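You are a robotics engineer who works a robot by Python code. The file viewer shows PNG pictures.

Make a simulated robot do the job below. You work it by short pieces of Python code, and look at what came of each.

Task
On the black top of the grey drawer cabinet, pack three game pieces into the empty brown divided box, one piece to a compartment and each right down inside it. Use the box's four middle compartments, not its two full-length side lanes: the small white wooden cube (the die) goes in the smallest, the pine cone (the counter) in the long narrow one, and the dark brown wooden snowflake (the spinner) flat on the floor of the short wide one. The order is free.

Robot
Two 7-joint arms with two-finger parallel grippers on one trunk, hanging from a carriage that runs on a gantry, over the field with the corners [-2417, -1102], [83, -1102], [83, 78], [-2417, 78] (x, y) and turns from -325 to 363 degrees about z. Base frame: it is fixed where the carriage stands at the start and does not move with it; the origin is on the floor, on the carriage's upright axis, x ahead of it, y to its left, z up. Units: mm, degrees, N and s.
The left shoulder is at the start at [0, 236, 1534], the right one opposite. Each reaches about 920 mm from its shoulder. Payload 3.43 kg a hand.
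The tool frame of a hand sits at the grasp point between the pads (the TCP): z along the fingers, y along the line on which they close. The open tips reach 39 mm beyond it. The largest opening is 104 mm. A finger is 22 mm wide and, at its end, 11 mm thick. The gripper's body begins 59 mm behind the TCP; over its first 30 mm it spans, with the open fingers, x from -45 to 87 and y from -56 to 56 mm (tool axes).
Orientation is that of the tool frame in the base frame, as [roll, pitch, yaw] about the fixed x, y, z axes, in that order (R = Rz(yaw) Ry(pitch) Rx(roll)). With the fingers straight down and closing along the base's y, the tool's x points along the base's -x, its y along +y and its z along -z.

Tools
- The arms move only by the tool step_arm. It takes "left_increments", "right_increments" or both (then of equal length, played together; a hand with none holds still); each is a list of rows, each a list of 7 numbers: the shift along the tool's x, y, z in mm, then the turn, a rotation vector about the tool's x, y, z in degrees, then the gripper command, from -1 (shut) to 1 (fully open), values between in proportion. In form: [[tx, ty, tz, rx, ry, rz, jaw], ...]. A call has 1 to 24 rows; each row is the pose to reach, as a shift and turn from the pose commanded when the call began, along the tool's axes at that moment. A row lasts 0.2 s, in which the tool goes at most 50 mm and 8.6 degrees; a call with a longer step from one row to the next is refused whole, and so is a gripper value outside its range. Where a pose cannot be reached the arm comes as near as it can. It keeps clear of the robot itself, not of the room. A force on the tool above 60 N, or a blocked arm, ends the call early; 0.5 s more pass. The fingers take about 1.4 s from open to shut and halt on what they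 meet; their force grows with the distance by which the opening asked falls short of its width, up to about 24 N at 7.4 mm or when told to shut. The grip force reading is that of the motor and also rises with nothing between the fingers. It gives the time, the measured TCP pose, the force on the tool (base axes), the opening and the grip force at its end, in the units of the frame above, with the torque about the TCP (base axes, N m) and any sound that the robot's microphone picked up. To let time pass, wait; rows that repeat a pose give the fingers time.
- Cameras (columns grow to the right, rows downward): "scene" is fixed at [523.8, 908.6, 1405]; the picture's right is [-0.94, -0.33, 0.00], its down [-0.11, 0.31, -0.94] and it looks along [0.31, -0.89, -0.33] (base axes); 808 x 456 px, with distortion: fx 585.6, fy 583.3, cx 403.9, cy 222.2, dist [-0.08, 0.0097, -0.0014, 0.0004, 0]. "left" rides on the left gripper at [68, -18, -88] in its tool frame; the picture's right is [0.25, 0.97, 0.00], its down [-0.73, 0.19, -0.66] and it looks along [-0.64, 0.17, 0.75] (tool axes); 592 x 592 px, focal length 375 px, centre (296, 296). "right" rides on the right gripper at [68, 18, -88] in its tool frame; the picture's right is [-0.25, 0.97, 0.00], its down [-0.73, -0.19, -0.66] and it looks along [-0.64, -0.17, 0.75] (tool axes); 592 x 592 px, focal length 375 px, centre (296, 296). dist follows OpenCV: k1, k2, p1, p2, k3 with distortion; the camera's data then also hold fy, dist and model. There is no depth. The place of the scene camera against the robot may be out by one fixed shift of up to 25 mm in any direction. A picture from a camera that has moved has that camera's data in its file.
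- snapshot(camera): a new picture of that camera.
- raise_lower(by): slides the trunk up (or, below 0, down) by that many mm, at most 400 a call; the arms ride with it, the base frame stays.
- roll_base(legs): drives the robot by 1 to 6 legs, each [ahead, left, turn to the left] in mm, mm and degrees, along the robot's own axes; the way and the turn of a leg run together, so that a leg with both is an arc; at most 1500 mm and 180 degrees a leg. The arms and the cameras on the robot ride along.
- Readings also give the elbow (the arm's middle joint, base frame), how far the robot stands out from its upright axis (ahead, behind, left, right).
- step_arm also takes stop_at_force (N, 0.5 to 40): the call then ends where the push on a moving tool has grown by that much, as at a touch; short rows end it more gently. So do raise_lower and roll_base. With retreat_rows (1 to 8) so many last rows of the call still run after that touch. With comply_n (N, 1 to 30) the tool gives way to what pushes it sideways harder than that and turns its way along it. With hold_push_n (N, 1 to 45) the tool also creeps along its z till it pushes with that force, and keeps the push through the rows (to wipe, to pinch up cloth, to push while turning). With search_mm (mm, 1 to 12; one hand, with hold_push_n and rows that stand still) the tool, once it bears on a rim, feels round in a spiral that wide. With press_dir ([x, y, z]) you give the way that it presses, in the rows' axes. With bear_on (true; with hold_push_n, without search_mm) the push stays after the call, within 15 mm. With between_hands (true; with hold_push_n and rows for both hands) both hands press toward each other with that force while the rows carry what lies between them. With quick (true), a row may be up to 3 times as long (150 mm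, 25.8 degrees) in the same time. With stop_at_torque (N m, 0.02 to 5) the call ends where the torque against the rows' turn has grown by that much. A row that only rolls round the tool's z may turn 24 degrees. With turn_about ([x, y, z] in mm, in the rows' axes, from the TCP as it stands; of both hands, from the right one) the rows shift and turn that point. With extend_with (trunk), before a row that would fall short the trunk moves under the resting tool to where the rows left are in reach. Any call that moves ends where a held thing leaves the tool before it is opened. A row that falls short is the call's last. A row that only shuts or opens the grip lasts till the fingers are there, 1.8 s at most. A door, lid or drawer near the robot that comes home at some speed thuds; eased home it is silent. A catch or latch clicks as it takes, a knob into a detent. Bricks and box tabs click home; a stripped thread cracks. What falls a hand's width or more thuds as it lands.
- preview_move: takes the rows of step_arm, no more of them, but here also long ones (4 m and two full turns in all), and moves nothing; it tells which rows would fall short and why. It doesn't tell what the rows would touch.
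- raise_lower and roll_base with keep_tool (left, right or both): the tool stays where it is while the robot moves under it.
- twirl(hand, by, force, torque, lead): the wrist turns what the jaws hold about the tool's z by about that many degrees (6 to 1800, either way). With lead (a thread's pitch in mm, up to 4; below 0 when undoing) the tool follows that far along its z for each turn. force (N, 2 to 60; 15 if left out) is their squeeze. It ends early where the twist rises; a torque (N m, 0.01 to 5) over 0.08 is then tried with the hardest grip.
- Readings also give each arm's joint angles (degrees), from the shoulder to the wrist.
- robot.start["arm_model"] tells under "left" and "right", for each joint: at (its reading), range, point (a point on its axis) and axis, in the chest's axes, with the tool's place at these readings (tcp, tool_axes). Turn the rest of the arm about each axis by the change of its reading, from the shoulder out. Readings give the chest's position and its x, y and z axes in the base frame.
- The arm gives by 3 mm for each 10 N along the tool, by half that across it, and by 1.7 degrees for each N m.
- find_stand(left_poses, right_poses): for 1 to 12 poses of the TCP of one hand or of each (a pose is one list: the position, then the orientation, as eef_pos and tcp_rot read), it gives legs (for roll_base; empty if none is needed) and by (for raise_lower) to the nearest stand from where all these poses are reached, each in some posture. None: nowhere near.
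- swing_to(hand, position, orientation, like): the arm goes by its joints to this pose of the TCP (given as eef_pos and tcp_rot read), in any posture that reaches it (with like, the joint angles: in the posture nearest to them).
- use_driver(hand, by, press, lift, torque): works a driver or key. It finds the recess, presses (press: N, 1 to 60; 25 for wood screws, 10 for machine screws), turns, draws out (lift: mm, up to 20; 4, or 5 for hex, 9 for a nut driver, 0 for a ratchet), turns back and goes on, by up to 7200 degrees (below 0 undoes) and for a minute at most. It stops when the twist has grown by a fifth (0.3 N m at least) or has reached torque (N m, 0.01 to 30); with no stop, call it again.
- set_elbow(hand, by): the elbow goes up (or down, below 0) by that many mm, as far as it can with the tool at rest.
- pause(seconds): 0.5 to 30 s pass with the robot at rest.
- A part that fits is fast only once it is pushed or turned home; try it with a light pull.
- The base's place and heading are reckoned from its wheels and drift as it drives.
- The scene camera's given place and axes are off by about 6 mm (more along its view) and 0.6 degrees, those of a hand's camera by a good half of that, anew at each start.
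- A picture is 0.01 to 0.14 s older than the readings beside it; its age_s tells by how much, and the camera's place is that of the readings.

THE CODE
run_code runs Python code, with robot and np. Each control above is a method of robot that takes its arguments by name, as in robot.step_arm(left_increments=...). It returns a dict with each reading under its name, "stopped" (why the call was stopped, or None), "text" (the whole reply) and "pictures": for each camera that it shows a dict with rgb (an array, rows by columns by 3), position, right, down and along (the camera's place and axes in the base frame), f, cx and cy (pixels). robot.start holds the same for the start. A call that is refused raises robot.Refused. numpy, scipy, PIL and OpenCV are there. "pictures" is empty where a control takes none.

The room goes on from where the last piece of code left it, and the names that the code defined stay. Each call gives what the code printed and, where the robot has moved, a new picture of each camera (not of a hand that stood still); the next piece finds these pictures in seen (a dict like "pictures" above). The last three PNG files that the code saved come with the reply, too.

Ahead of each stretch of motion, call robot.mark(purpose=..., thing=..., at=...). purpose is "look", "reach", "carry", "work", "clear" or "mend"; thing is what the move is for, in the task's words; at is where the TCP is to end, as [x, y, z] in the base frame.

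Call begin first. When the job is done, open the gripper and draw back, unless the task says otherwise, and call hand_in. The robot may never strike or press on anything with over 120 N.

Request:
begin()

```text
The code runs in /workdir/runs/start0.
time_s: 0.0
left_eef_pos: [428.0, 349.0, 1206.2]
left_tcp_rot: [180.0, 0.1, -179.9]
left_ft_force: [-0.2, 0.8, 0.4]
left_wrist_torque: [0.01, -0.01, 0.01]
left_gripper_width: 103.9
left_grasp_force: 0.0
left_joint angles: [14.8, -15.0, 55.6, 77.2, 106.9, 162.8, 92.1]
left_elbow: [88.7, 261.9, 1279.1]
right_eef_pos: [523.8, -64.0, 1207.5]
right_tcp_rot: [-179.9, 0.0, 180.0]
right_ft_force: [0.3, -0.1, 0.8]
right_wrist_torque: [0.03, -0.01, 0.01]
right_gripper_width: 104.1
right_grasp_force: 0.1
right_joint angles: [-18.2, 31.7, -0.3, 86.7, 105.8, 163.9, 124.0]
right_elbow: [192.8, -170.1, 1280.0]
trunk travel left (down, up): [-547.0, 93.0]
robot x, y, heading: [0.2, 1.9, 0.3]
stands out: [587.0, 125.0, 415.0, 325.0]
chest position: [0.4, 0.3, 1534.0]
chest axes: [[1.0, 0.0, 0.0], [0.0, 1.0, 0.0], [0.0, 0.0, 1.0]]
at 0 s; pictures: scene, right, left
```

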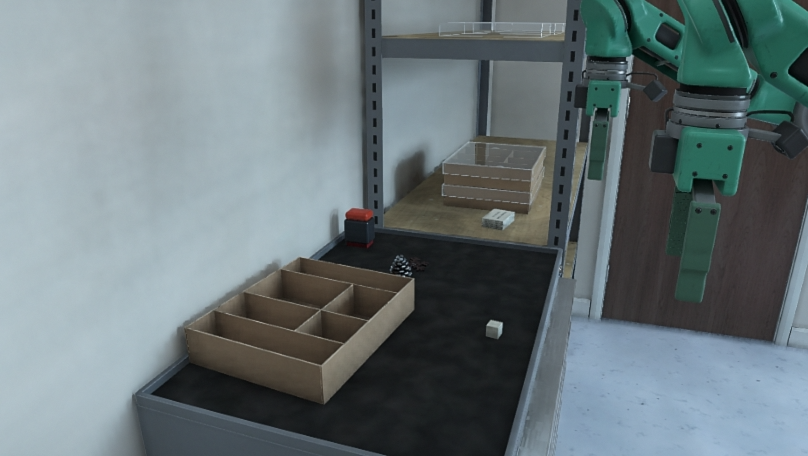

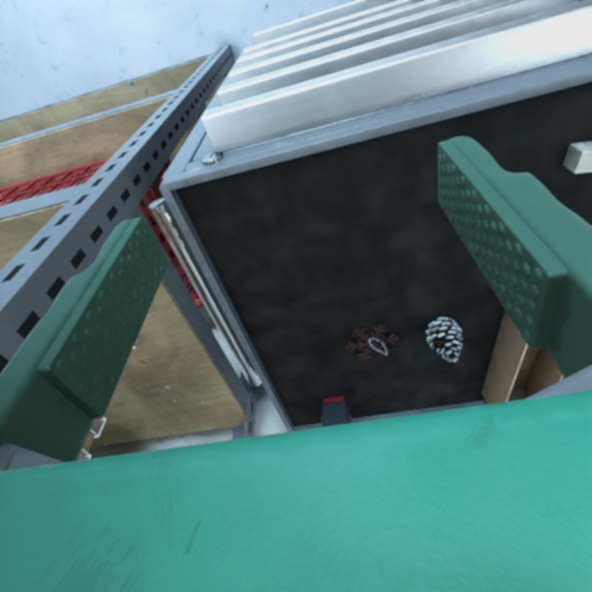

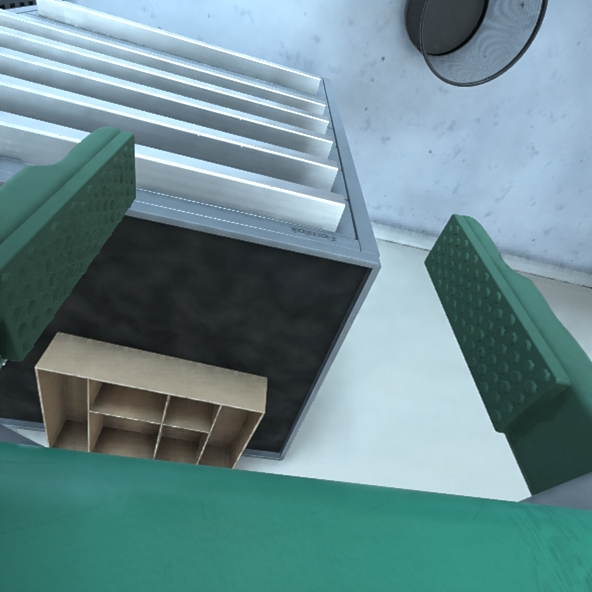

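```python
import cv2, os
from PIL import Image
S=robot.start
print(S.keys())
for k,p in S['pictures'].items():
    print(k,{a:(b if a!='rgb' else b.shape) for a,b in p.items()})
print(S['arm_model'])
def crop(p,box,sc,name,gamma=1.0):
    im=p['rgb'] if isinstance(p,dict) else p
    x0,y0,x1,y1=box
    c=im[y0:y1,x0:x1]
    if gamma!=1: c=(255*(c/255.)**gamma).astype(np.uint8)
    c=cv2.resize(c,None,fx=sc,fy=sc,interpolation=cv2.INTER_CUBIC)
    Image.fromarray(c).save(name)
P0=S['pictures']
crop(P0['scene'],(170,190,530,420),4,'a.png',0.7)
crop(P0['right'],(300,280,540,440),5,'b.png',0.6)
crop(P0['left'],(10,310,290,490),5,'c.png',0.8)
```

```text
dict_keys(['stopped', 'text', 'time_s', 'left_eef_pos', 'left_tcp_rot', 'left_ft_force', 'left_wrist_torque', 'left_gripper_width', 'left_grasp_force', 'left_joint angles', 'left_elbow', 'right_eef_pos', 'right_tcp_rot', 'right_ft_force', 'right_wrist_torque', 'right_gripper_width', 'right_grasp_force', 'right_joint angles', 'right_elbow', 'trunk travel left (down, up)', 'robot x, y, heading', 'stands out', 'chest position', 'chest axes', 'pictures', 'arm_model'])
scene {'position': array([ 523.8,  908.6, 1405. ]), 'right': array([-0.9434, -0.3317,  0.    ]), 'down': array([-0.1091,  0.3102, -0.9444]), 'along': array([ 0.3133, -0.8909, -0.3288]), 'f': 585.6, 'cx': 403.9, 'cy': 222.2, 'fy': 583.3, 'dist': array([-0.08  ,  0.0097, -0.0014,  0.0004,  0.    ]), 'model': 'radial', 'age_s': 0.11, 'rgb': (456, 808, 3)}
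right {'position': array([ 455.7,  -43.8, 1294.9]), 'right': array([2.525e-01, 9.676e-01, 6.000e-04]), 'down': array([ 0.729 , -0.1906,  0.6575]), 'along': array([ 0.6363, -0.1656, -0.7534]), 'f': 375.0, 'cx': 296.0, 'cy': 296.0, 'age_s': 0.119, 'rgb': (592, 592, 3)}
left {'position': array([ 360.1,  331.2, 1294.5]), 'right': array([-0.2538,  0.9673, -0.0011]), 'down': array([0.7286, 0.1919, 0.6575]), 'along': array([ 0.6363,  0.1661, -0.7534]), 'f': 375.0, 'cx': 296.0, 'cy': 296.0, 'age_s': 0.097, 'rgb': (592, 592, 3)}
{'left': {'at': [14.77, -14.98, 55.59, 77.17, 106.88, 162.76, 92.11], 'range': [[-107.0, 107.0], [-66.0, 124.0], [-26.0, 95.0], [2.0, 147.0], [-164.0, 164.0], [-164.0, 164.0], [-172.0, 172.0]], 'point': [[0.0, 235.9, 102.8], [0.0, 235.9, 0.0], [-40.4, 225.3, -156.2], [88.9, 259.3, -254.5], [208.9, 291.0, -231.6], [428.0, 348.7, -112.2], [428.0, 348.7, -182.2]], 'axis': [[0.0, 0.0, 1.0], [0.2549, -0.967, 0.0], [0.2549, -0.967, 0.0], [0.2549, -0.967, 0.0], [-0.8555, -0.2255, -0.4661], [-0.8654, 0.0318, 0.5], [-0.0002, 0.0001, 1.0]], 'slides': [False, False, False, False, False, False, False], 'tcp': [428.0, 348.7, -326.7], 'tool_axes': [[-1.0, -0.0002, -0.0002], [-0.0002, 1.0, -0.0001], [0.0002, -0.0001, -1.0]]}, 'right': {'at': [-18.18, 31.65, -0.26, 86.66, 105.82, 163.86, 124.0], 'range': [[-107.0, 107.0], [-66.0, 124.0], [-26.0, 95.0], [2.0, 147.0], [-164.0, 164.0], [-164.0, 164.0], [-172.0, 172.0]], 'point': [[0.0, -235.9, 102.8], [0.0, -235.9, 0.0], [80.6, -209.4, -137.6], [191.1, -173.2, -256.1], [308.9, -134.5, -232.6], [523.6, -64.0, -112.1], [523.6, -64.0, -182.1]], 'axis': [[0.0, 0.0, -1.0], [0.312, -0.9501, 0.0], [0.312, -0.9501, 0.0], [0.312, -0.9501, 0.0], [0.8385, 0.2754, 0.4702], [0.7179, 0.4843, -0.5001], [0.0001, 0.0001, -1.0]], 'slides': [False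, False, False, False, False, False, False], 'tcp': [523.6, -63.9, -326.6], 'tool_axes': [[-1.0, 0.0, -0.0001], [0.0, 1.0, 0.0001], [0.0001, 0.0001, -1.0]]}}
at 0 s; pictures: a.png, b.png, c.png
```

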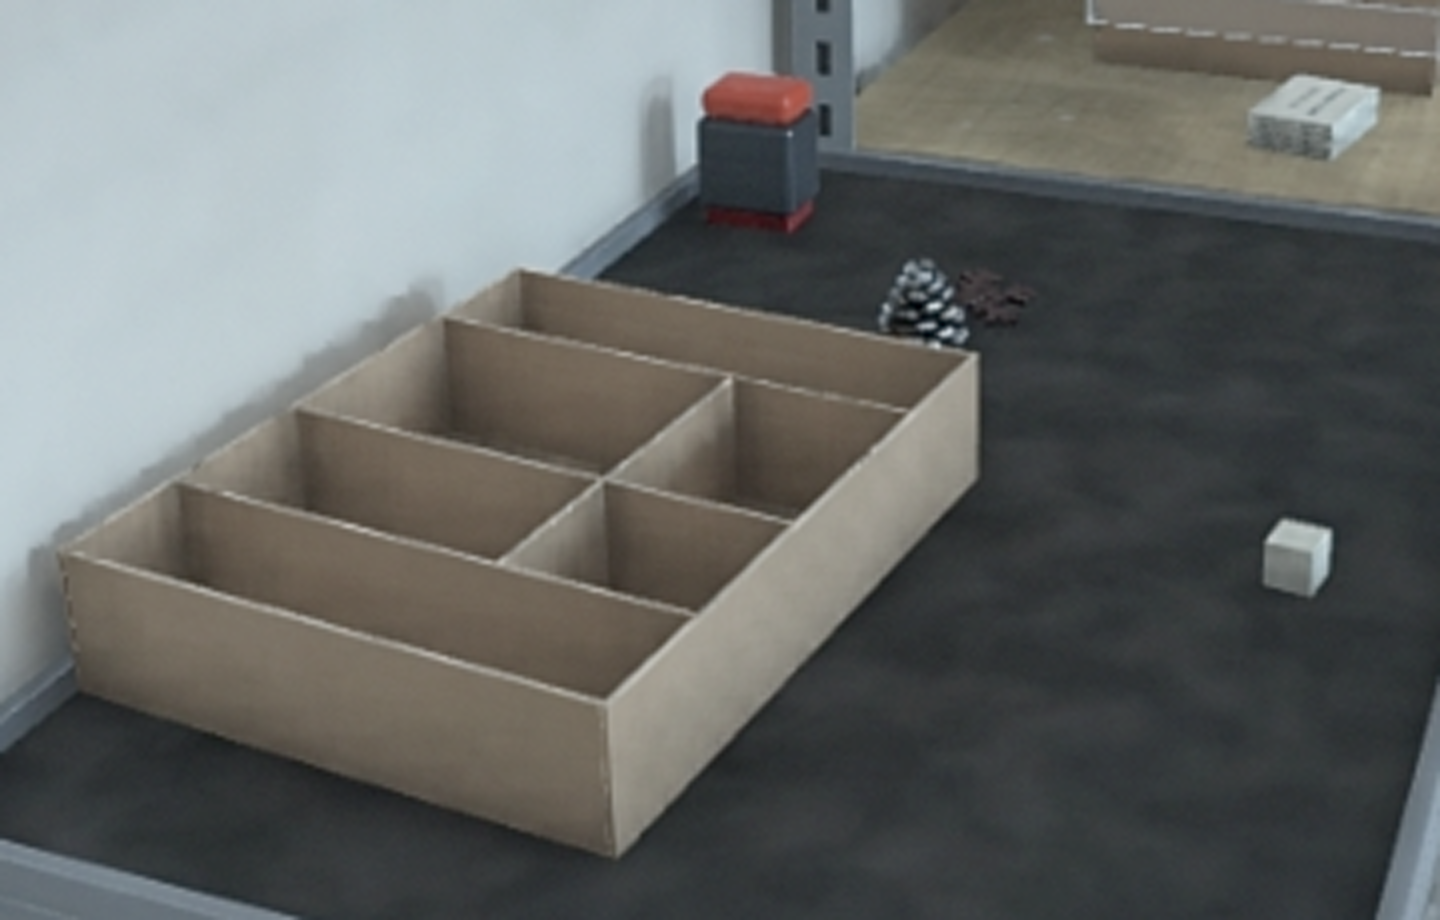

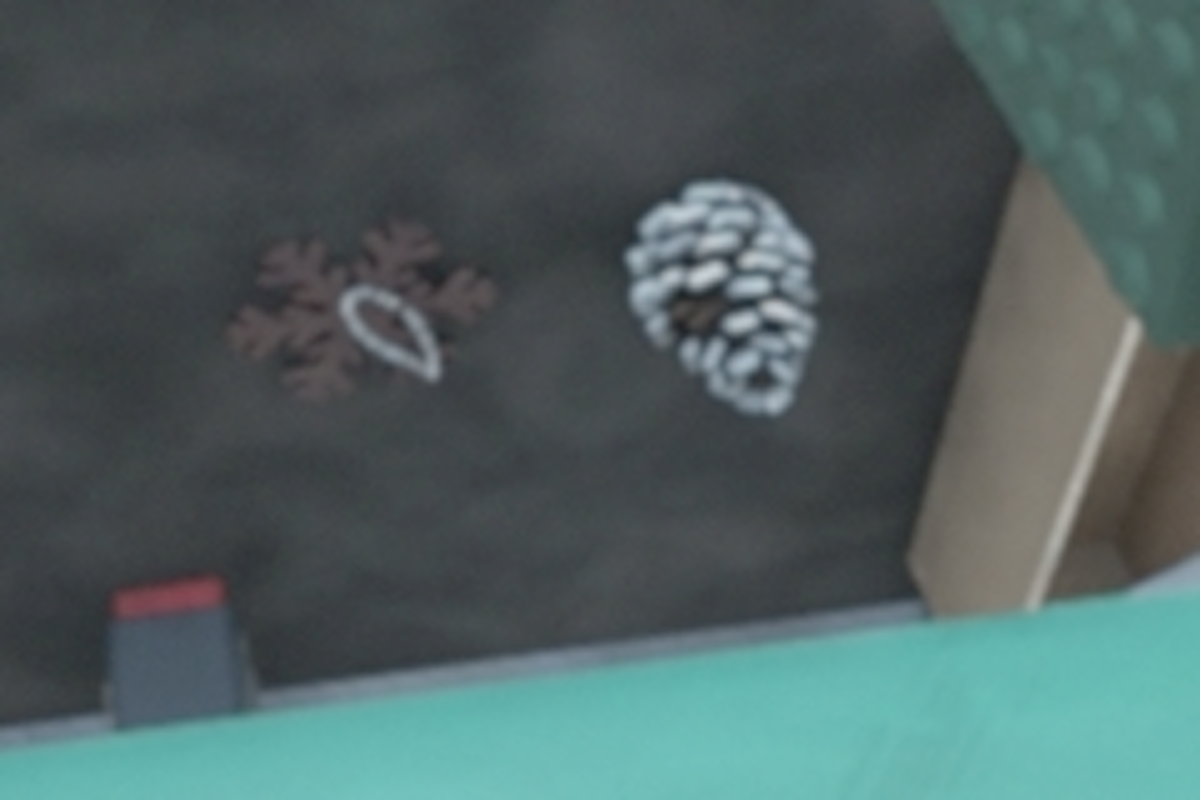

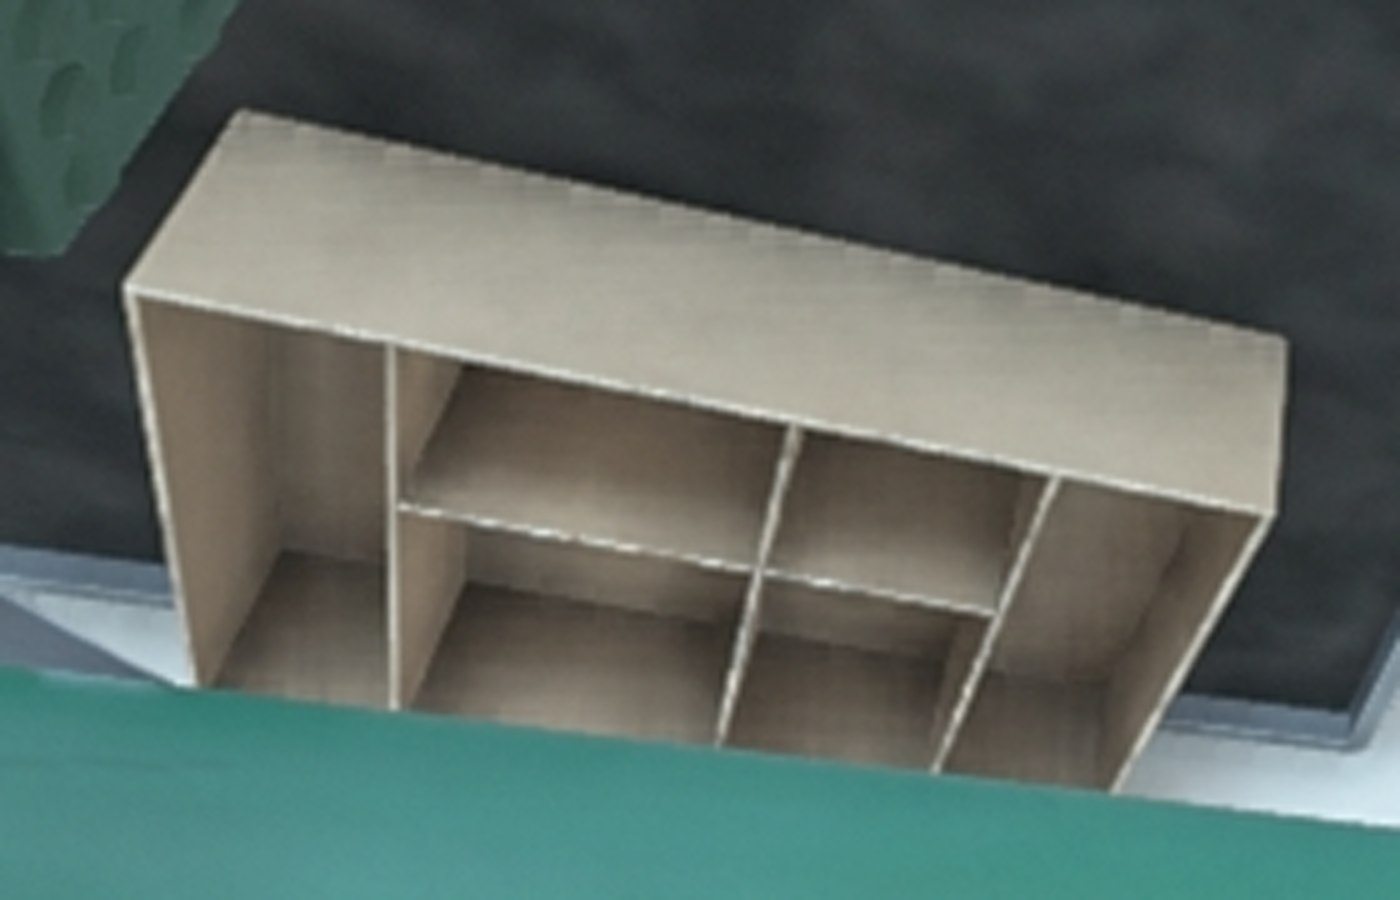

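```python
from scipy.spatial.transform import Rotation as Rot
np.set_printoptions(precision=1,suppress=True)
def ray(p,u,v):
    if 'dist' in p:
        K=np.array([[p['f'],0,p['cx']],[0,p['fy'],p['cy']],[0,0,1]])
        x,y=cv2.undistortPoints(np.array([[[u,v]]],float),K,np.array(p['dist'])).ravel()
    else:
        x,y=(u-p['cx'])/p['f'],(v-p['cy'])/p['f']
    d=x*np.array(p['right'])+y*np.array(p['down'])+np.array(p['along'])
    return np.array(p['position'],float),d/np.linalg.norm(d)
def proj(p,X):
    X=np.atleast_2d(X)-np.array(p['position'])
    x=X@p['right']/(X@p['along']); y=X@p['down']/(X@p['along'])
    if 'dist' in p:
        k1,k2,p1,p2,k3=p['dist']; r2=x*x+y*y; k=1+k1*r2+k2*r2*r2
        x,y=x*k+2*p1*x*y+p2*(r2+2*x*x), y*k+p1*(r2+2*y*y)+2*p2*x*y
    return np.stack([p['cx']+p['f']*x,p['cy']+p.get('fy',p['f'])*y],1)
def tri(*rays):
    A=np.zeros((3,3));b=np.zeros(3)
    for o,d in rays:
        M=np.eye(3)-np.outer(d,d);A+=M;b+=M@o
    X=np.linalg.solve(A,b)
    return X,[round(float(np.linalg.norm(np.cross(X-o,d))),1) for o,d in rays]
def onz(r,z):
    o,d=r; return o+d*(z-o[2])/d[2]
sa=lambda X,Y: ray(P0['scene'],170+X/4,190+Y/4)
rb=lambda X,Y: ray(P0['right'],300+X/5,280+Y/5)
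lc=lambda X,Y: ray(P0['left'],10+X/5,310+Y/5)
pairs={'top +y-x':((607,703),(1274,515)),'bot +y-x':((617,857),(1287,340)),'top -y-x':((977,354),(128,288)),'bot -y-x':((978,478),(243,110)),
'f1':((697,614),(1058,474)),'f2':((792,523),(795,424)),'f3':((908,411),(391,343)),'m1':((498,564),(998,612)),'m2':((602,481),(759,571)),'m3':((730,376),(398,506))}
for k,(a,c) in pairs.items(): print(k,*tri(sa(*a),lc(*c)))
print('cone top',*tri(sa(922,263),rb(762,385)))
print('flake',*tri(sa(985,297),rb(362,312)))
print('die',*tri(sa(1297,557),ray(P0['right'],582,157)))
print('cab corner -y-x',*tri(ray(P0['scene'],562,249),ray(P0['right'],162,184)))
print('cab corner +y+x',*tri(ray(P0['scene'],133,395),ray(P0['left'],283,459)))
crop(P0['right'],(532,120,592,190),12,'b.png',0.8)
crop(P0['scene'],(470,305,520,350),16,'a.png',0.8)
crop(P0['scene'],(380,240,440,290),16,'c.png',0.6)
```

```text
top +y-x [ 799.3  401.6 1027.9] [4.9, 4.9]
bot +y-x [798.6 401.1 973.6] [5.9, 5.9]
top -y-x [ 781.8  123.2 1020.8] [3.6, 3.6]
bot -y-x [780.1 123.8 966.2] [4.7, 4.7]
f1 [ 797.8  344.4 1025.6] [4.6, 4.6]
f2 [ 794.5  277.6 1023.7] [4.1, 4.1]
f3 [ 789.   180.8 1021.1] [4.2, 4.2]
m1 [ 871.5  337.  1025.1] [4.1, 4.1]
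m2 [ 868.5  270.8 1023.3] [3.6, 3.6]
m3 [ 862.7  176.1 1021.9] [3.9, 3.9]
cone top [ 830.4   44.8 1020.4] [5.6, 5.6]
flake [831.9 -40.3 973. ] [2.3, 2.3]
die [641.6 162.3 977.4] [6.9, 6.9]
cab corner -y-x [ 575.5 -199.3  974.5] [8.6, 8.6]
cab corner +y+x [1015.6  476.3  981.8] [5.6, 5.6]
at 0 s; pictures: b.png, a.png, c.png
```

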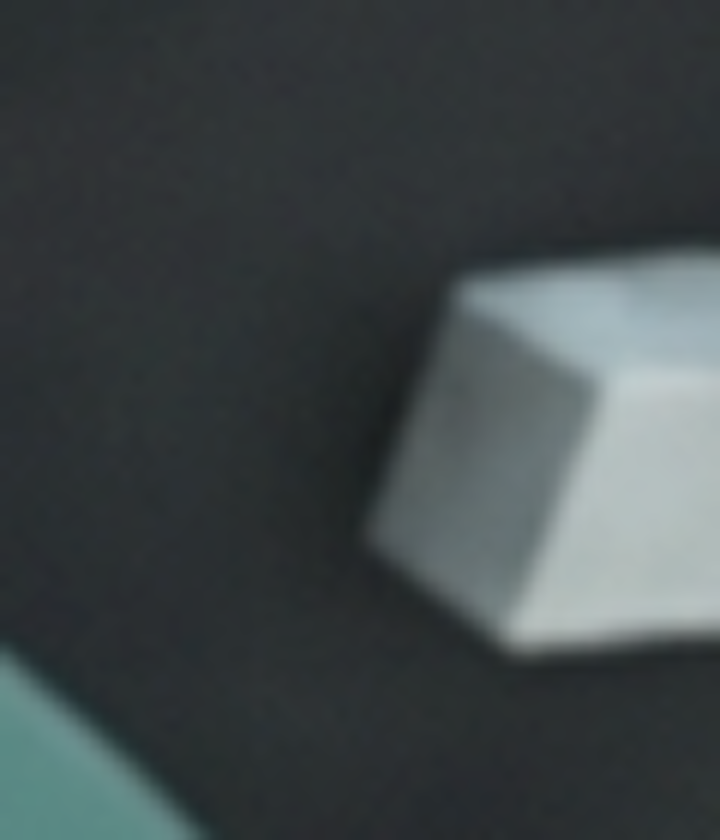

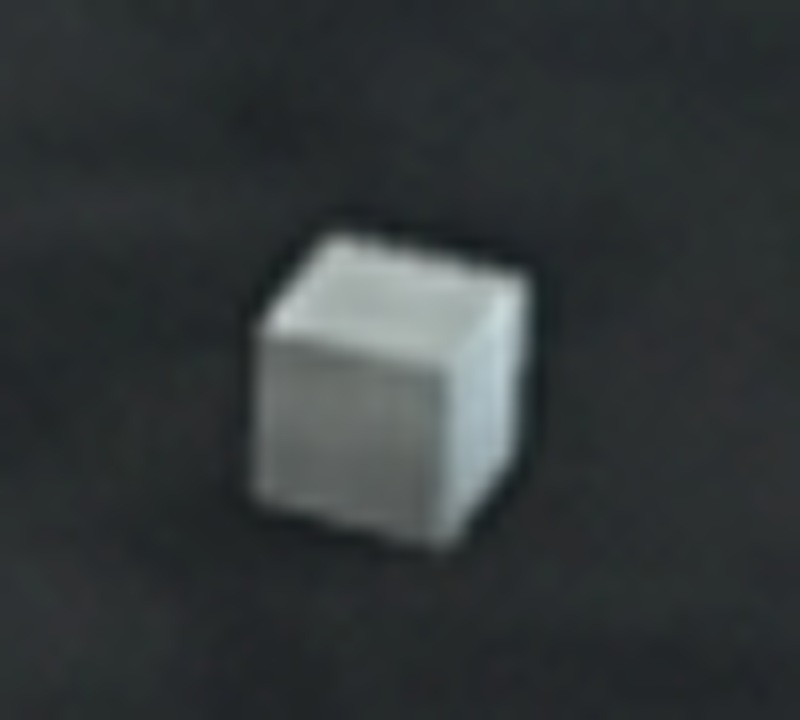

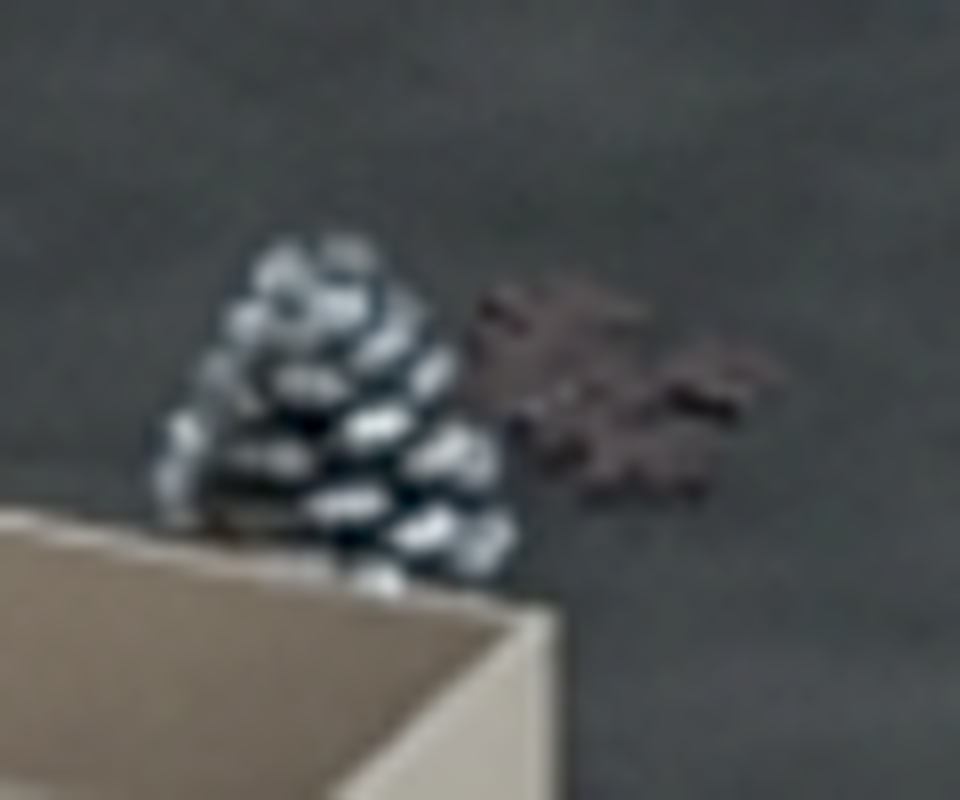

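```python
crop(P0['scene'],(640,160,760,320),7,'a.png',0.7)
crop(P0['scene'],(570,80,650,200),8,'b.png',0.7)
crop(P0['scene'],(110,200,600,456),3,'c.png',0.7)
```

```text
at 0 s; pictures: a.png, b.png, c.png
```

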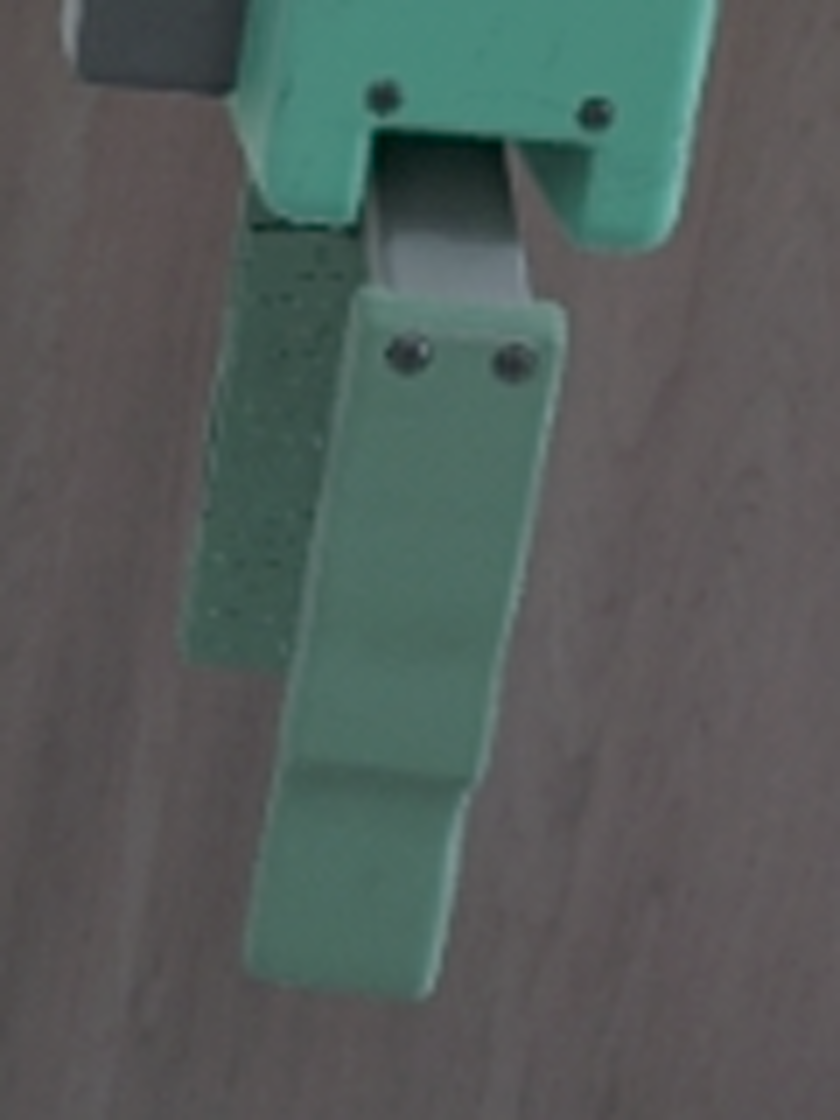

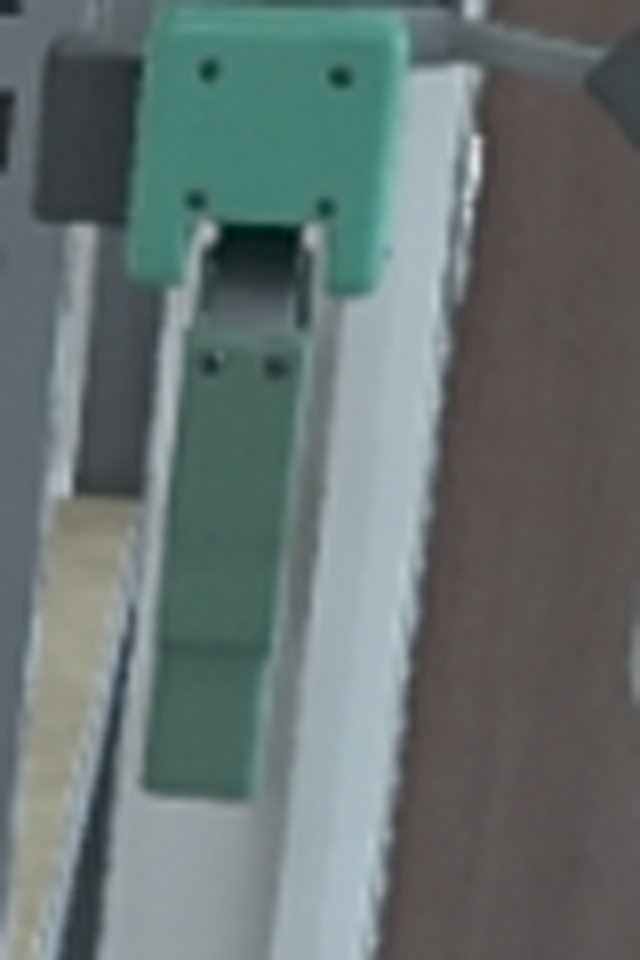

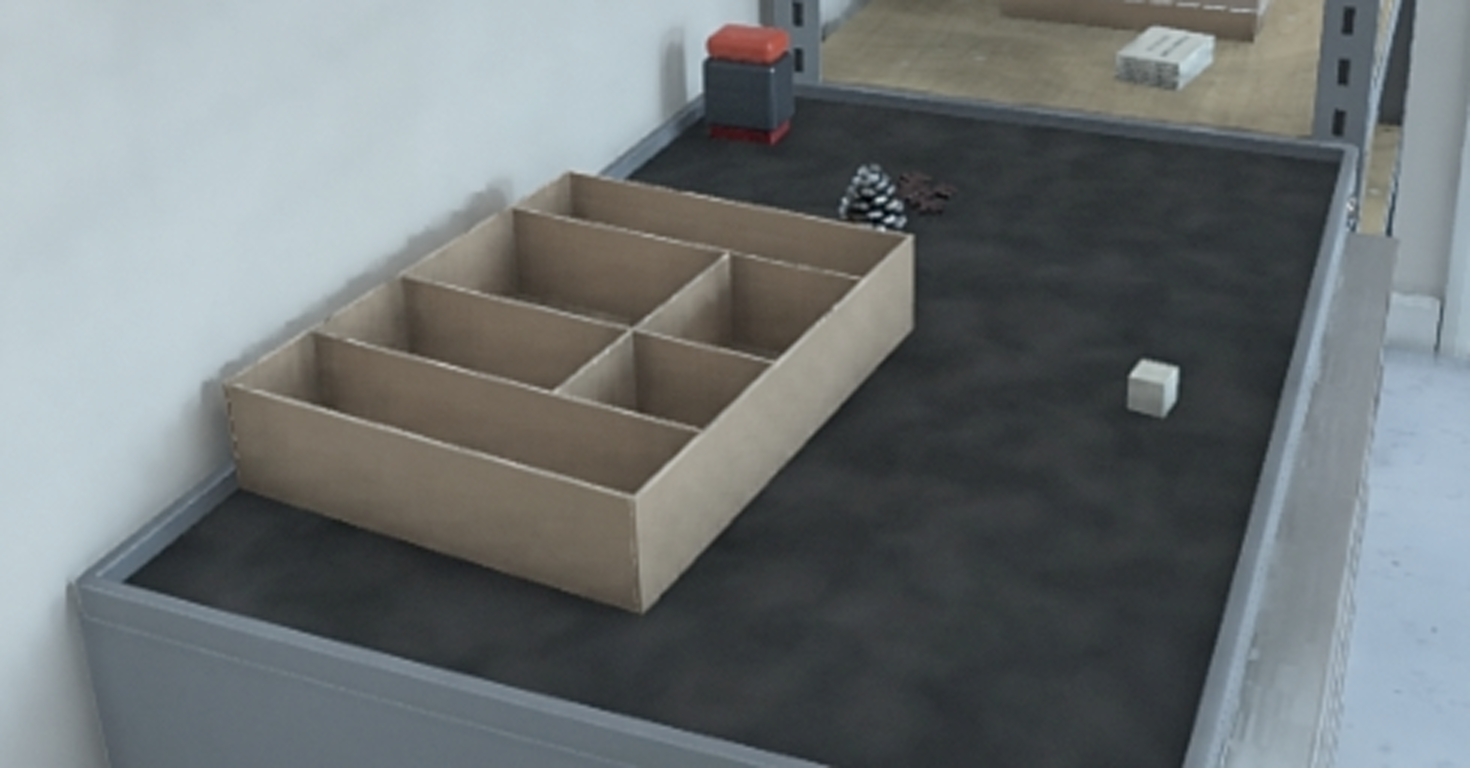

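```python
from scipy.optimize import least_squares
def Rm(rpy): return Rot.from_euler('xyz',rpy,degrees=True).as_matrix()
def adj(p,e):
    # e: shift (cam axes, mm) + rotvec (cam axes, deg)
    C=np.stack([p['right'],p['down'],p['along']],1)
    C2=C@Rot.from_rotvec(np.radians(e[3:6])).as_matrix()
    q=dict(p); q['position']=np.array(p['position'])+C@e[:3]; q['right'],q['down'],q['along']=C2.T
    return q
names=['bx','by','byaw','zt','H','L','W','f3','f2','f1','m','dx','dy','dyaw','ds','cx','cy','cz','sx','sy','kx0','ky0','kyaw','kW','kL','kz']
g0=dict(bx=781,by=123,byaw=-3.6,zt=968,H=55,L=280,W=195,f3=57,f2=155,f1=222,m=74,dx=641,dy=162,dyaw=0,ds=18,cx=830,cy=45,cz=1020,sx=832,sy=-40,kx0=575,ky0=-199,kyaw=0,kW=450,kL=680,kz=978)
def Rz(a): return Rm([0,0,a])
def boxp(g,u,v,h): return np.array([g['bx'],g['by'],g['zt']])+Rz(g['byaw'])@np.array([u,v,h])
def diep(g,a,b,c): return np.array([g['dx'],g['dy'],g['zt']])+Rz(g['dyaw'])@np.array([a/2,b/2,c])*g['ds']
def cabp(g,a,b): return np.array([g['kx0'],g['ky0'],g['kz']])+Rz(g['kyaw'])@np.array([a*g['kW'],b*g['kL'],0])
B=lambda u,v,h: (lambda g: boxp(g,g.get(u,u),g.get(v,v),g.get(h,h)))
D=lambda a,b,c: (lambda g: diep(g,a,b,c))
obs=[]
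def add(cam,p,off,sc,XY,fn,s=0.5): obs.append((cam,p,np.array(off)+np.array(XY)/sc,fn,s))
for XY,fn in [((607,703),B(0,'L','H')),((617,857),B(0,'L',0)),((977,354),B(0,0,'H')),((978,478),B(0,0,0)),((697,614),B(0,'f1','H')),((792,523),B(0,'f2','H')),((908,411),B(0,'f3','H')),
  ((498,564),B('m','f1','H')),((602,481),B('m','f2','H')),((730,376),B('m','f3','H')),((62,552),B('W','L','H')),((78,690),B('W','L',0)),((520,270),B('W',0,'H')),((180,483),B('W','f1','H')),((298,409),B('W','f2','H')),((445,318),B('W','f3','H'))]:
    add('scene',P0['scene'],(170,190),4,XY,fn)
for XY,fn in [((1274,515),B(0,'L','H')),((1287,340),B(0,'L',0)),((128,288),B(0,0,'H')),((243,110),B(0,0,0)),((1058,474),B(0,'f1','H')),((795,424),B(0,'f2','H')),((391,343),B(0,'f3','H')),((998,612),B('m','f1','H')),((759,571),B('m','f2','H')),((398,506),B('m','f3','H'))]:
    add('left',P0['left'],(10,310),5,XY,fn)
add('right',P0['right'],(300,280),5,(908,562),B('W',0,0),1)
for XY,fn in [((260,327),D(1,1,1)),((450,365),D(-1,1,1)),((530,272),D(-1,-1,1)),((332,235),D(1,-1,1)),((255,497),D(1,1,0)),((445,550),D(-1,1,0)),((518,450),D(-1,-1,0))]:
    add('scene',P0['scene'],(470,305),16,XY,fn)
for XY,fn in [((455,280),D(-1,-1,0)),((365,535),D(1,-1,0)),((605,380),D(-1,-1,1)),((505,655),D(1,-1,1))]:
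    add('right',P0['right'],(532,120),12,XY,fn)
cone=lambda g: np.array([g['cx'],g['cy'],g['cz']]); flake=lambda g: np.array([g['sx'],g['sy'],g['zt']+4])
add('scene',P0['scene'],(380,240),16,(310,265),cone,1); add('right',P0['right'],(300,280),5,(762,385),cone,1.5)
add('scene',P0['scene'],(380,240),16,(600,385),flake,1.5); add('right',P0['right'],(300,280),5,(362,312),flake,1)
add('scene',P0['scene'],(110,200),3,(1357,146),lambda g:cabp(g,0,0),1.5); add('right',P0['right'],(0,0),1,(160,184),lambda g:cabp(g,0,0),2)
add('scene',P0['scene'],(110,200),3,(75,583),lambda g:cabp(g,1,1),1.5); add('left',P0['left'],(10,310),5,(1362,750),lambda g:cabp(g,1,1),1.5)
add('left',P0['left'],(0,0),1,(381,264),lambda g:cabp(g,0,1),2)
def tp(S,h,v): return np.array(S[h+'_eef_pos'])+Rm(S[h+'_tcp_rot'])@np.array(v,float)
for off,sc,XY,h,v in [((640,160),7,(338,988),'left',(0,61,39)),((570,80),8,(197,797),'right',(0,61,39)),((640,160),7,(180,660),'left',(-11,-52,39))]:
    X=tp(S,h,v); add('scene',P0['scene'],off,sc,XY,(lambda g,X=X:X),1.5)
def fit(extra=None):
    global G,E
    nm=list(g0.keys())
    def unpack(x): return dict(zip(nm,x[:len(nm)])),{c:x[len(nm)+6*i:len(nm)+6*i+6] for i,c in enumerate(['scene','left','right'])}
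    def res(x):
        g,e=unpack(x); r=[]; cache={}
        for cam,p,uv,fn,s in obs:
            if id(p) not in cache: cache[id(p)]=adj(p,e[cam])
            r+=list((proj(cache[id(p)],fn(g))[0]-uv)/s)
        r+=list(e['scene']/np.array([14,14,14,.4,.4,.4]))
        for c in ['left','right']: r+=list(e[c]/np.array([2,2,3,.25,.25,.25]))
        if extra: r+=list(extra(g))
        return np.array(r)
    s=least_squares(res,np.r_[[g0[k] for k in nm],np.zeros(18)],loss='soft_l1',f_scale=2)
    G,E=unpack(s.x); sd=np.sqrt(np.diag(np.linalg.pinv(s.jac.T@s.jac)))
    print({k:(round(float(G[k]),1),round(float(d),1)) for k,d in zip(nm,sd)}); print({k:np.round(v,2).tolist() for k,v in E.items()}); print('rms',np.sqrt((s.fun**2).mean()))
    return s
s=fit(); print(s.fun)
```

```text
{'bx': (782.3, 3.1), 'by': (125.5, 2.4), 'byaw': (-5.3, 0.2), 'zt': (960.4, 2.1), 'H': (55.5, 0.6), 'L': (277.7, 2.4), 'W': (215.3, 2.1), 'f3': (58.5, 0.8), 'f2': (153.5, 1.4), 'f1': (220.1, 1.9), 'm': (77.6, 0.9), 'dx': (642.1, 2.0), 'dy': (165.5, 2.1), 'dyaw': (-8.4, 1.0), 'ds': (19.2, 0.3), 'cx': (834.1, 3.8), 'cy': (44.8, 2.8), 'cz': (1013.8, 2.6), 'sx': (837.6, 4.2), 'sy': (-41.0, 3.0), 'kx0': (571.8, 2.5), 'ky0': (-200.8, 4.1), 'kyaw': (0.1, 0.3), 'kW': (462.0, 5.3), 'kL': (677.0, 5.6), 'kz': (969.4, 3.0)}
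{'scene': [-2.94, 9.01, -27.89, 0.17, 0.22, 0.2], 'left': [-0.86, -0.3, 9.25, -0.21, -0.23, -0.06], 'right': [0.82, 1.81, 4.39, 0.03, -0.05, 0.11]}
rms 0.9276824418183884
[-1.5  0.5 -1.6  0.1 -1.2 -0.2 -1.9 -0.4  1.4 -0.2  2.2 -0.3  2.4  0.5
 -0.4 -0.5  0.7 -1.1  1.4  0.1 -0.1  0.6  2.7  1.8  0.9 -0.5 -1.3 -0.7
 -1.  -0.3 -1.1 -0.1 -1.1 -0.4 -1.   0.7 -0.1 -0.1 -0.3  1.2 -0.  -0.9
  0.8 -1.5  1.5 -1.   0.3  1.2  0.5  0.5 -0.9  0.4  0.2 -1.2  0.3 -0.9
  1.2  0.1 -0.4  0.4  0.  -0.5 -0.3  0.4  0.4 -0.3 -0.4  0.6  0.1  0.6
 -0.5  1.2  0.6  0.1 -0.  -1.4  0.5  0.8  0.   1.  -2.8  0.5 -0.5 -1.1
  0.5  0.5  0.   0.5  0.1  0.1 -0.3  0.2  0.3 -0.1 -0.9 -0.1 -0.1  0.4
 -0.4  0.5 -0.2  0.6 -2.   0.4  0.5  0.5 -0.4 -0.2  3.1 -0.8 -0.9 -0.2
  0.4  0.9  1.5  0.1 -0.2  0.4]
at 0 s; pictures: none, as the robot has not moved
```

```python
crop(P0['left'],(400,190,592,520),4,'a.png',0.7)
crop(P0['left'],(0,110,160,400),4,'b.png',0.7)
crop(P0['right'],(420,120,592,400),4,'c.png',0.7)
pr=adj(P0['right'],E['right'])
for XY in [(227,335),(275,245),(405,220),(497,290),(312,402)]:
    print(XY,onz(ray(pr,300+XY[0]/5,280+XY[1]/5),G['zt']+4))
for XY in [(625,268),(815,260)]:
    print(XY,onz(ray(pr,300+XY[0]/5,280+XY[1]/5),G['zt']+15))
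```

```text
(227, 335) [839.8 -76.2 964.4]
(275, 245) [809.2 -58.7 964.4]
(405, 220) [808.6 -26.1 964.4]
(497, 290) [840.3  -6.  964.4]
(312, 402) [873.  -58.5 964.4]
(625, 268) [827.6  23.8 975.4]
(815, 260) [836.6  69.  975.4]
at 0 s; pictures: a.png, b.png, c.png
```

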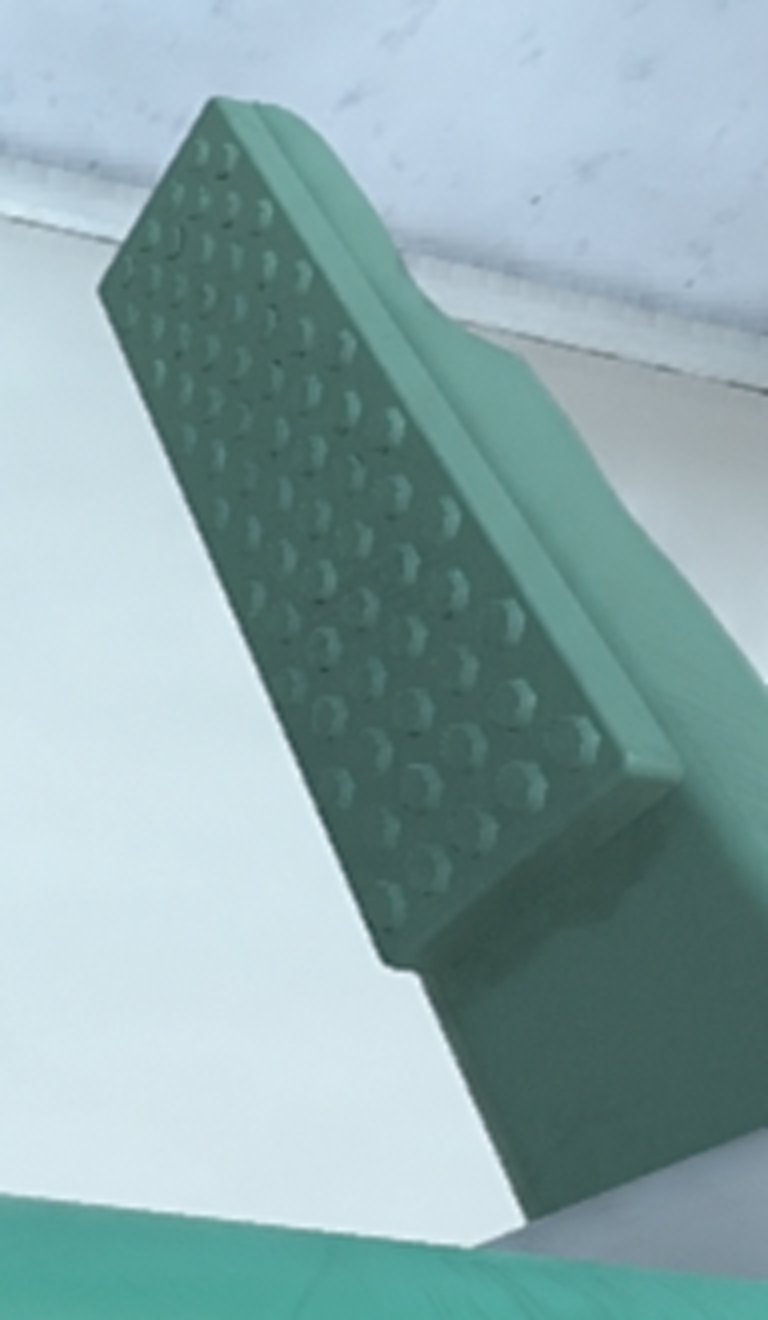

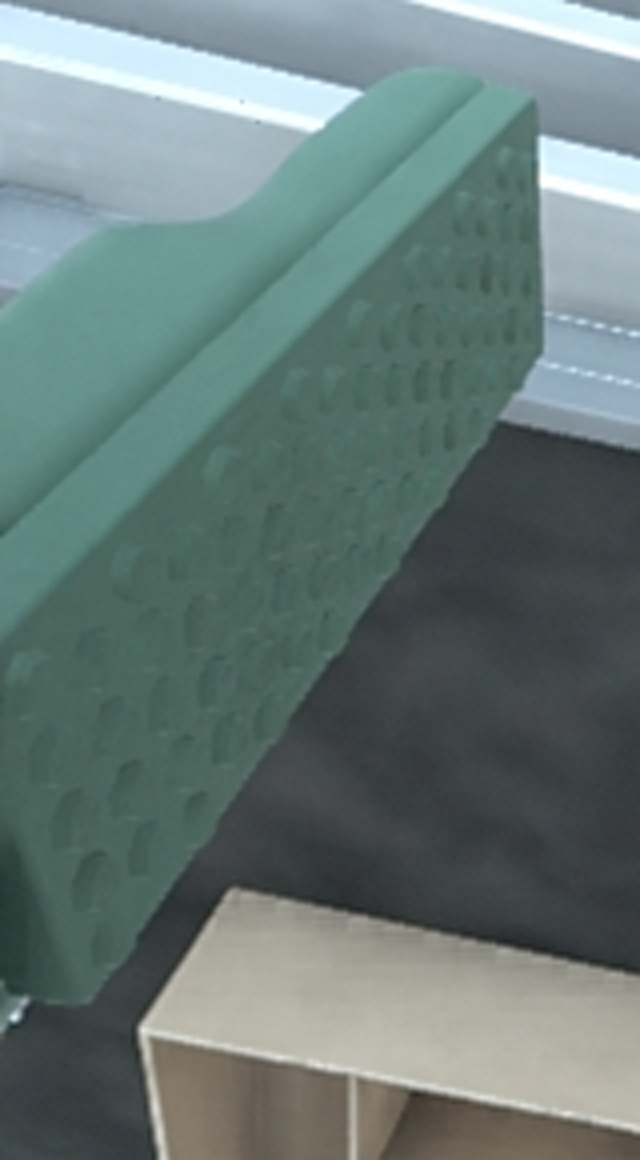

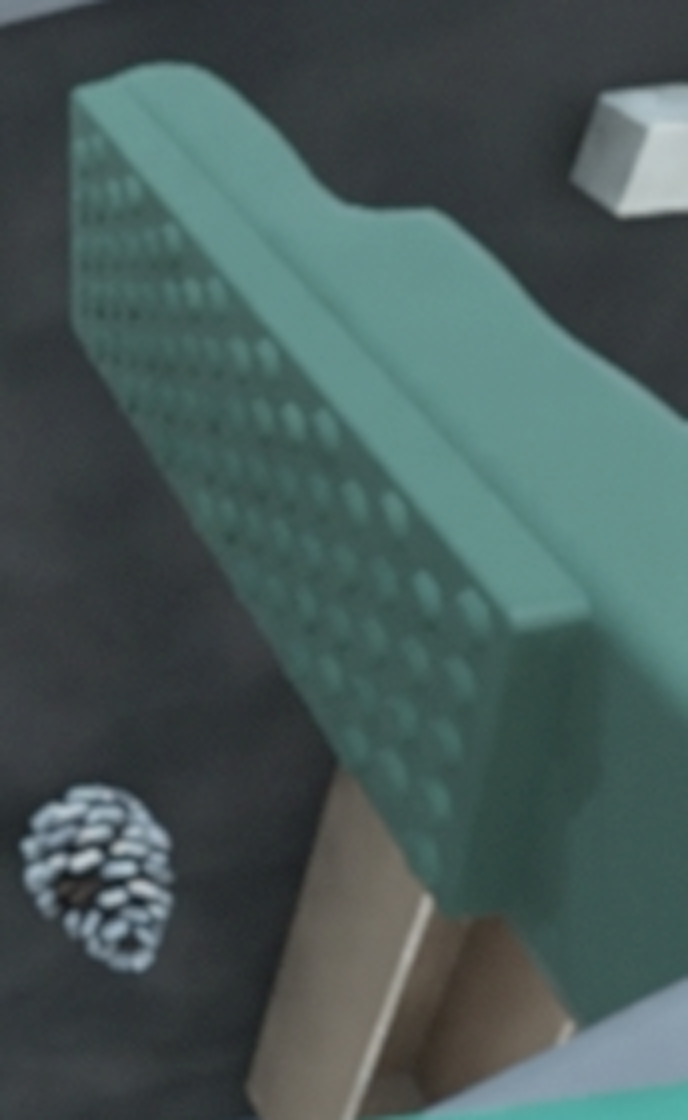

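```python
def intool(S,h,r,x=11):
    R=Rm(S[h+'_tcp_rot']); o=R.T@(r[0]-np.array(S[h+'_eef_pos'])); d=R.T@r[1]
    return o+d*(x-o[0])/d[0]
for h,off,pts,pts2 in [('left',(400,190),[(215,97),(625,765),(680,775),(290,110),(340,160),(400,255),(450,320),(520,355),(620,500),(690,585),(768,690)],[(98,290),(385,965)]),
   ('left',(0,110),[(535,97),(420,68),(380,85),(300,148),(225,213),(115,225),(0,310)],[(543,352),(90,1003)]),
   ('right',(420,120),[(73,90),(512,628),(590,610),(190,65),(240,100),(300,165),(345,205),(435,208),(555,325),(688,420)],[(73,325),(445,915)])]:
    print(h)
    for XY in pts: print(XY,intool(S,h,ray(P0[h],off[0]+XY[0]/4,off[1]+XY[1]/4)))
    for XY in pts2: print(' -',XY,intool(S,h,ray(P0[h],off[0]+XY[0]/4,off[1]+XY[1]/4),-11))
c_small=boxp(G,G['m']/2,(G['f2']+G['f1'])/2,0); c_long=boxp(G,(G['m']+G['W'])/2,(G['f2']+G['f1'])/2,0); c_wide=boxp(G,G['m']/2,(G['f2']+G['f3'])/2,0)
print(c_small,c_long,c_wide)
poses=[[642,165,1005,180,0,172],[642,165,1090,180,0,172],[838,308,1005,180,0,175],[838,308,1090,180,0,175],[832,46,1010,180,0,180],[930,300,1010,180,0,85],[930,300,1090,180,0,85],[840,-41,1000,180,0,180],[831,228,1005,180,0,175]]
for h in ['left','right']:
    print(h,robot.find_stand(**{h+'_poses':poses})['text'])
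```

```text
left
(215, 97) [11.  63.7 49.3]
(625, 765) [ 11.   62.1 -33.5]
(680, 775) [ 11.   66.  -33.5]
(290, 110) [11.  72.9 50.8]
(340, 160) [11.  74.9 41.7]
(400, 255) [11.  73.8 24.7]
(450, 320) [11.  74.2 15.1]
(520, 355) [11.  79.4 11.9]
(620, 500) [11.  78.4 -6.2]
(690, 585) [ 11.   79.  -14.8]
(768, 690) [ 11.   78.9 -24.3]
 - (98, 290) [-11.   60.4  44.1]
 - (385, 965) [-11.   59.7 -35. ]
left
(535, 97) [ 11.  -62.1  48.7]
(420, 68) [ 11.  -71.7  48.7]
(380, 85) [ 11.  -72.9  43.2]
(300, 148) [ 11.  -73.   28.3]
(225, 213) [ 11.  -72.7  15.7]
(115, 225) [ 11.  -77.3  10.6]
(0, 310) [ 11.  -77.3  -2.4]
 - (543, 352) [-11.  -60.2  43.6]
 - (90, 1003) [-11. -60. -35.]
right
(73, 90) [11.  57.1 47.1]
(512, 628) [ 11.   56.8 -29.1]
(590, 610) [ 11.   60.5 -28.9]
(190, 65) [11.  66.6 46.2]
(240, 100) [11.  67.5 37. ]
(300, 165) [11.  67.  23.6]
(345, 205) [11.  67.2 16.1]
(435, 208) [11.  71.7 12.9]
(555, 325) [11.  71.1 -4.1]
(688, 420) [ 11.   72.1 -15.7]
 - (73, 325) [-11.   56.3  45.2]
 - (445, 915) [-11.   56.7 -29.3]
[838.2 307.9 960.4] [945.4 297.9 960.4] [830.7 227.5 960.4]
left legs: None
by: None
right legs: None
by: None
at 0 s; pictures: scene
```

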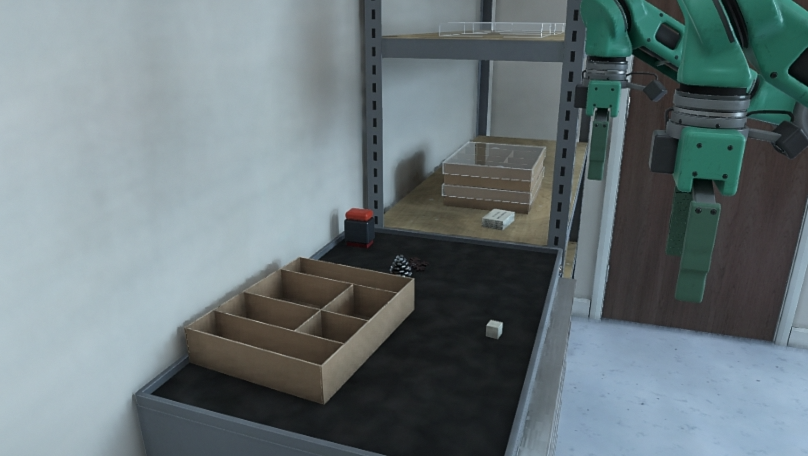

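```python
crop(P0['right'],(0,200,192,480),4,'c.png',0.6)
crop(P0['right'],(325,300,415,380),12,'b.png',0.55)
```

```text
at 0 s; pictures: c.png, b.png
```

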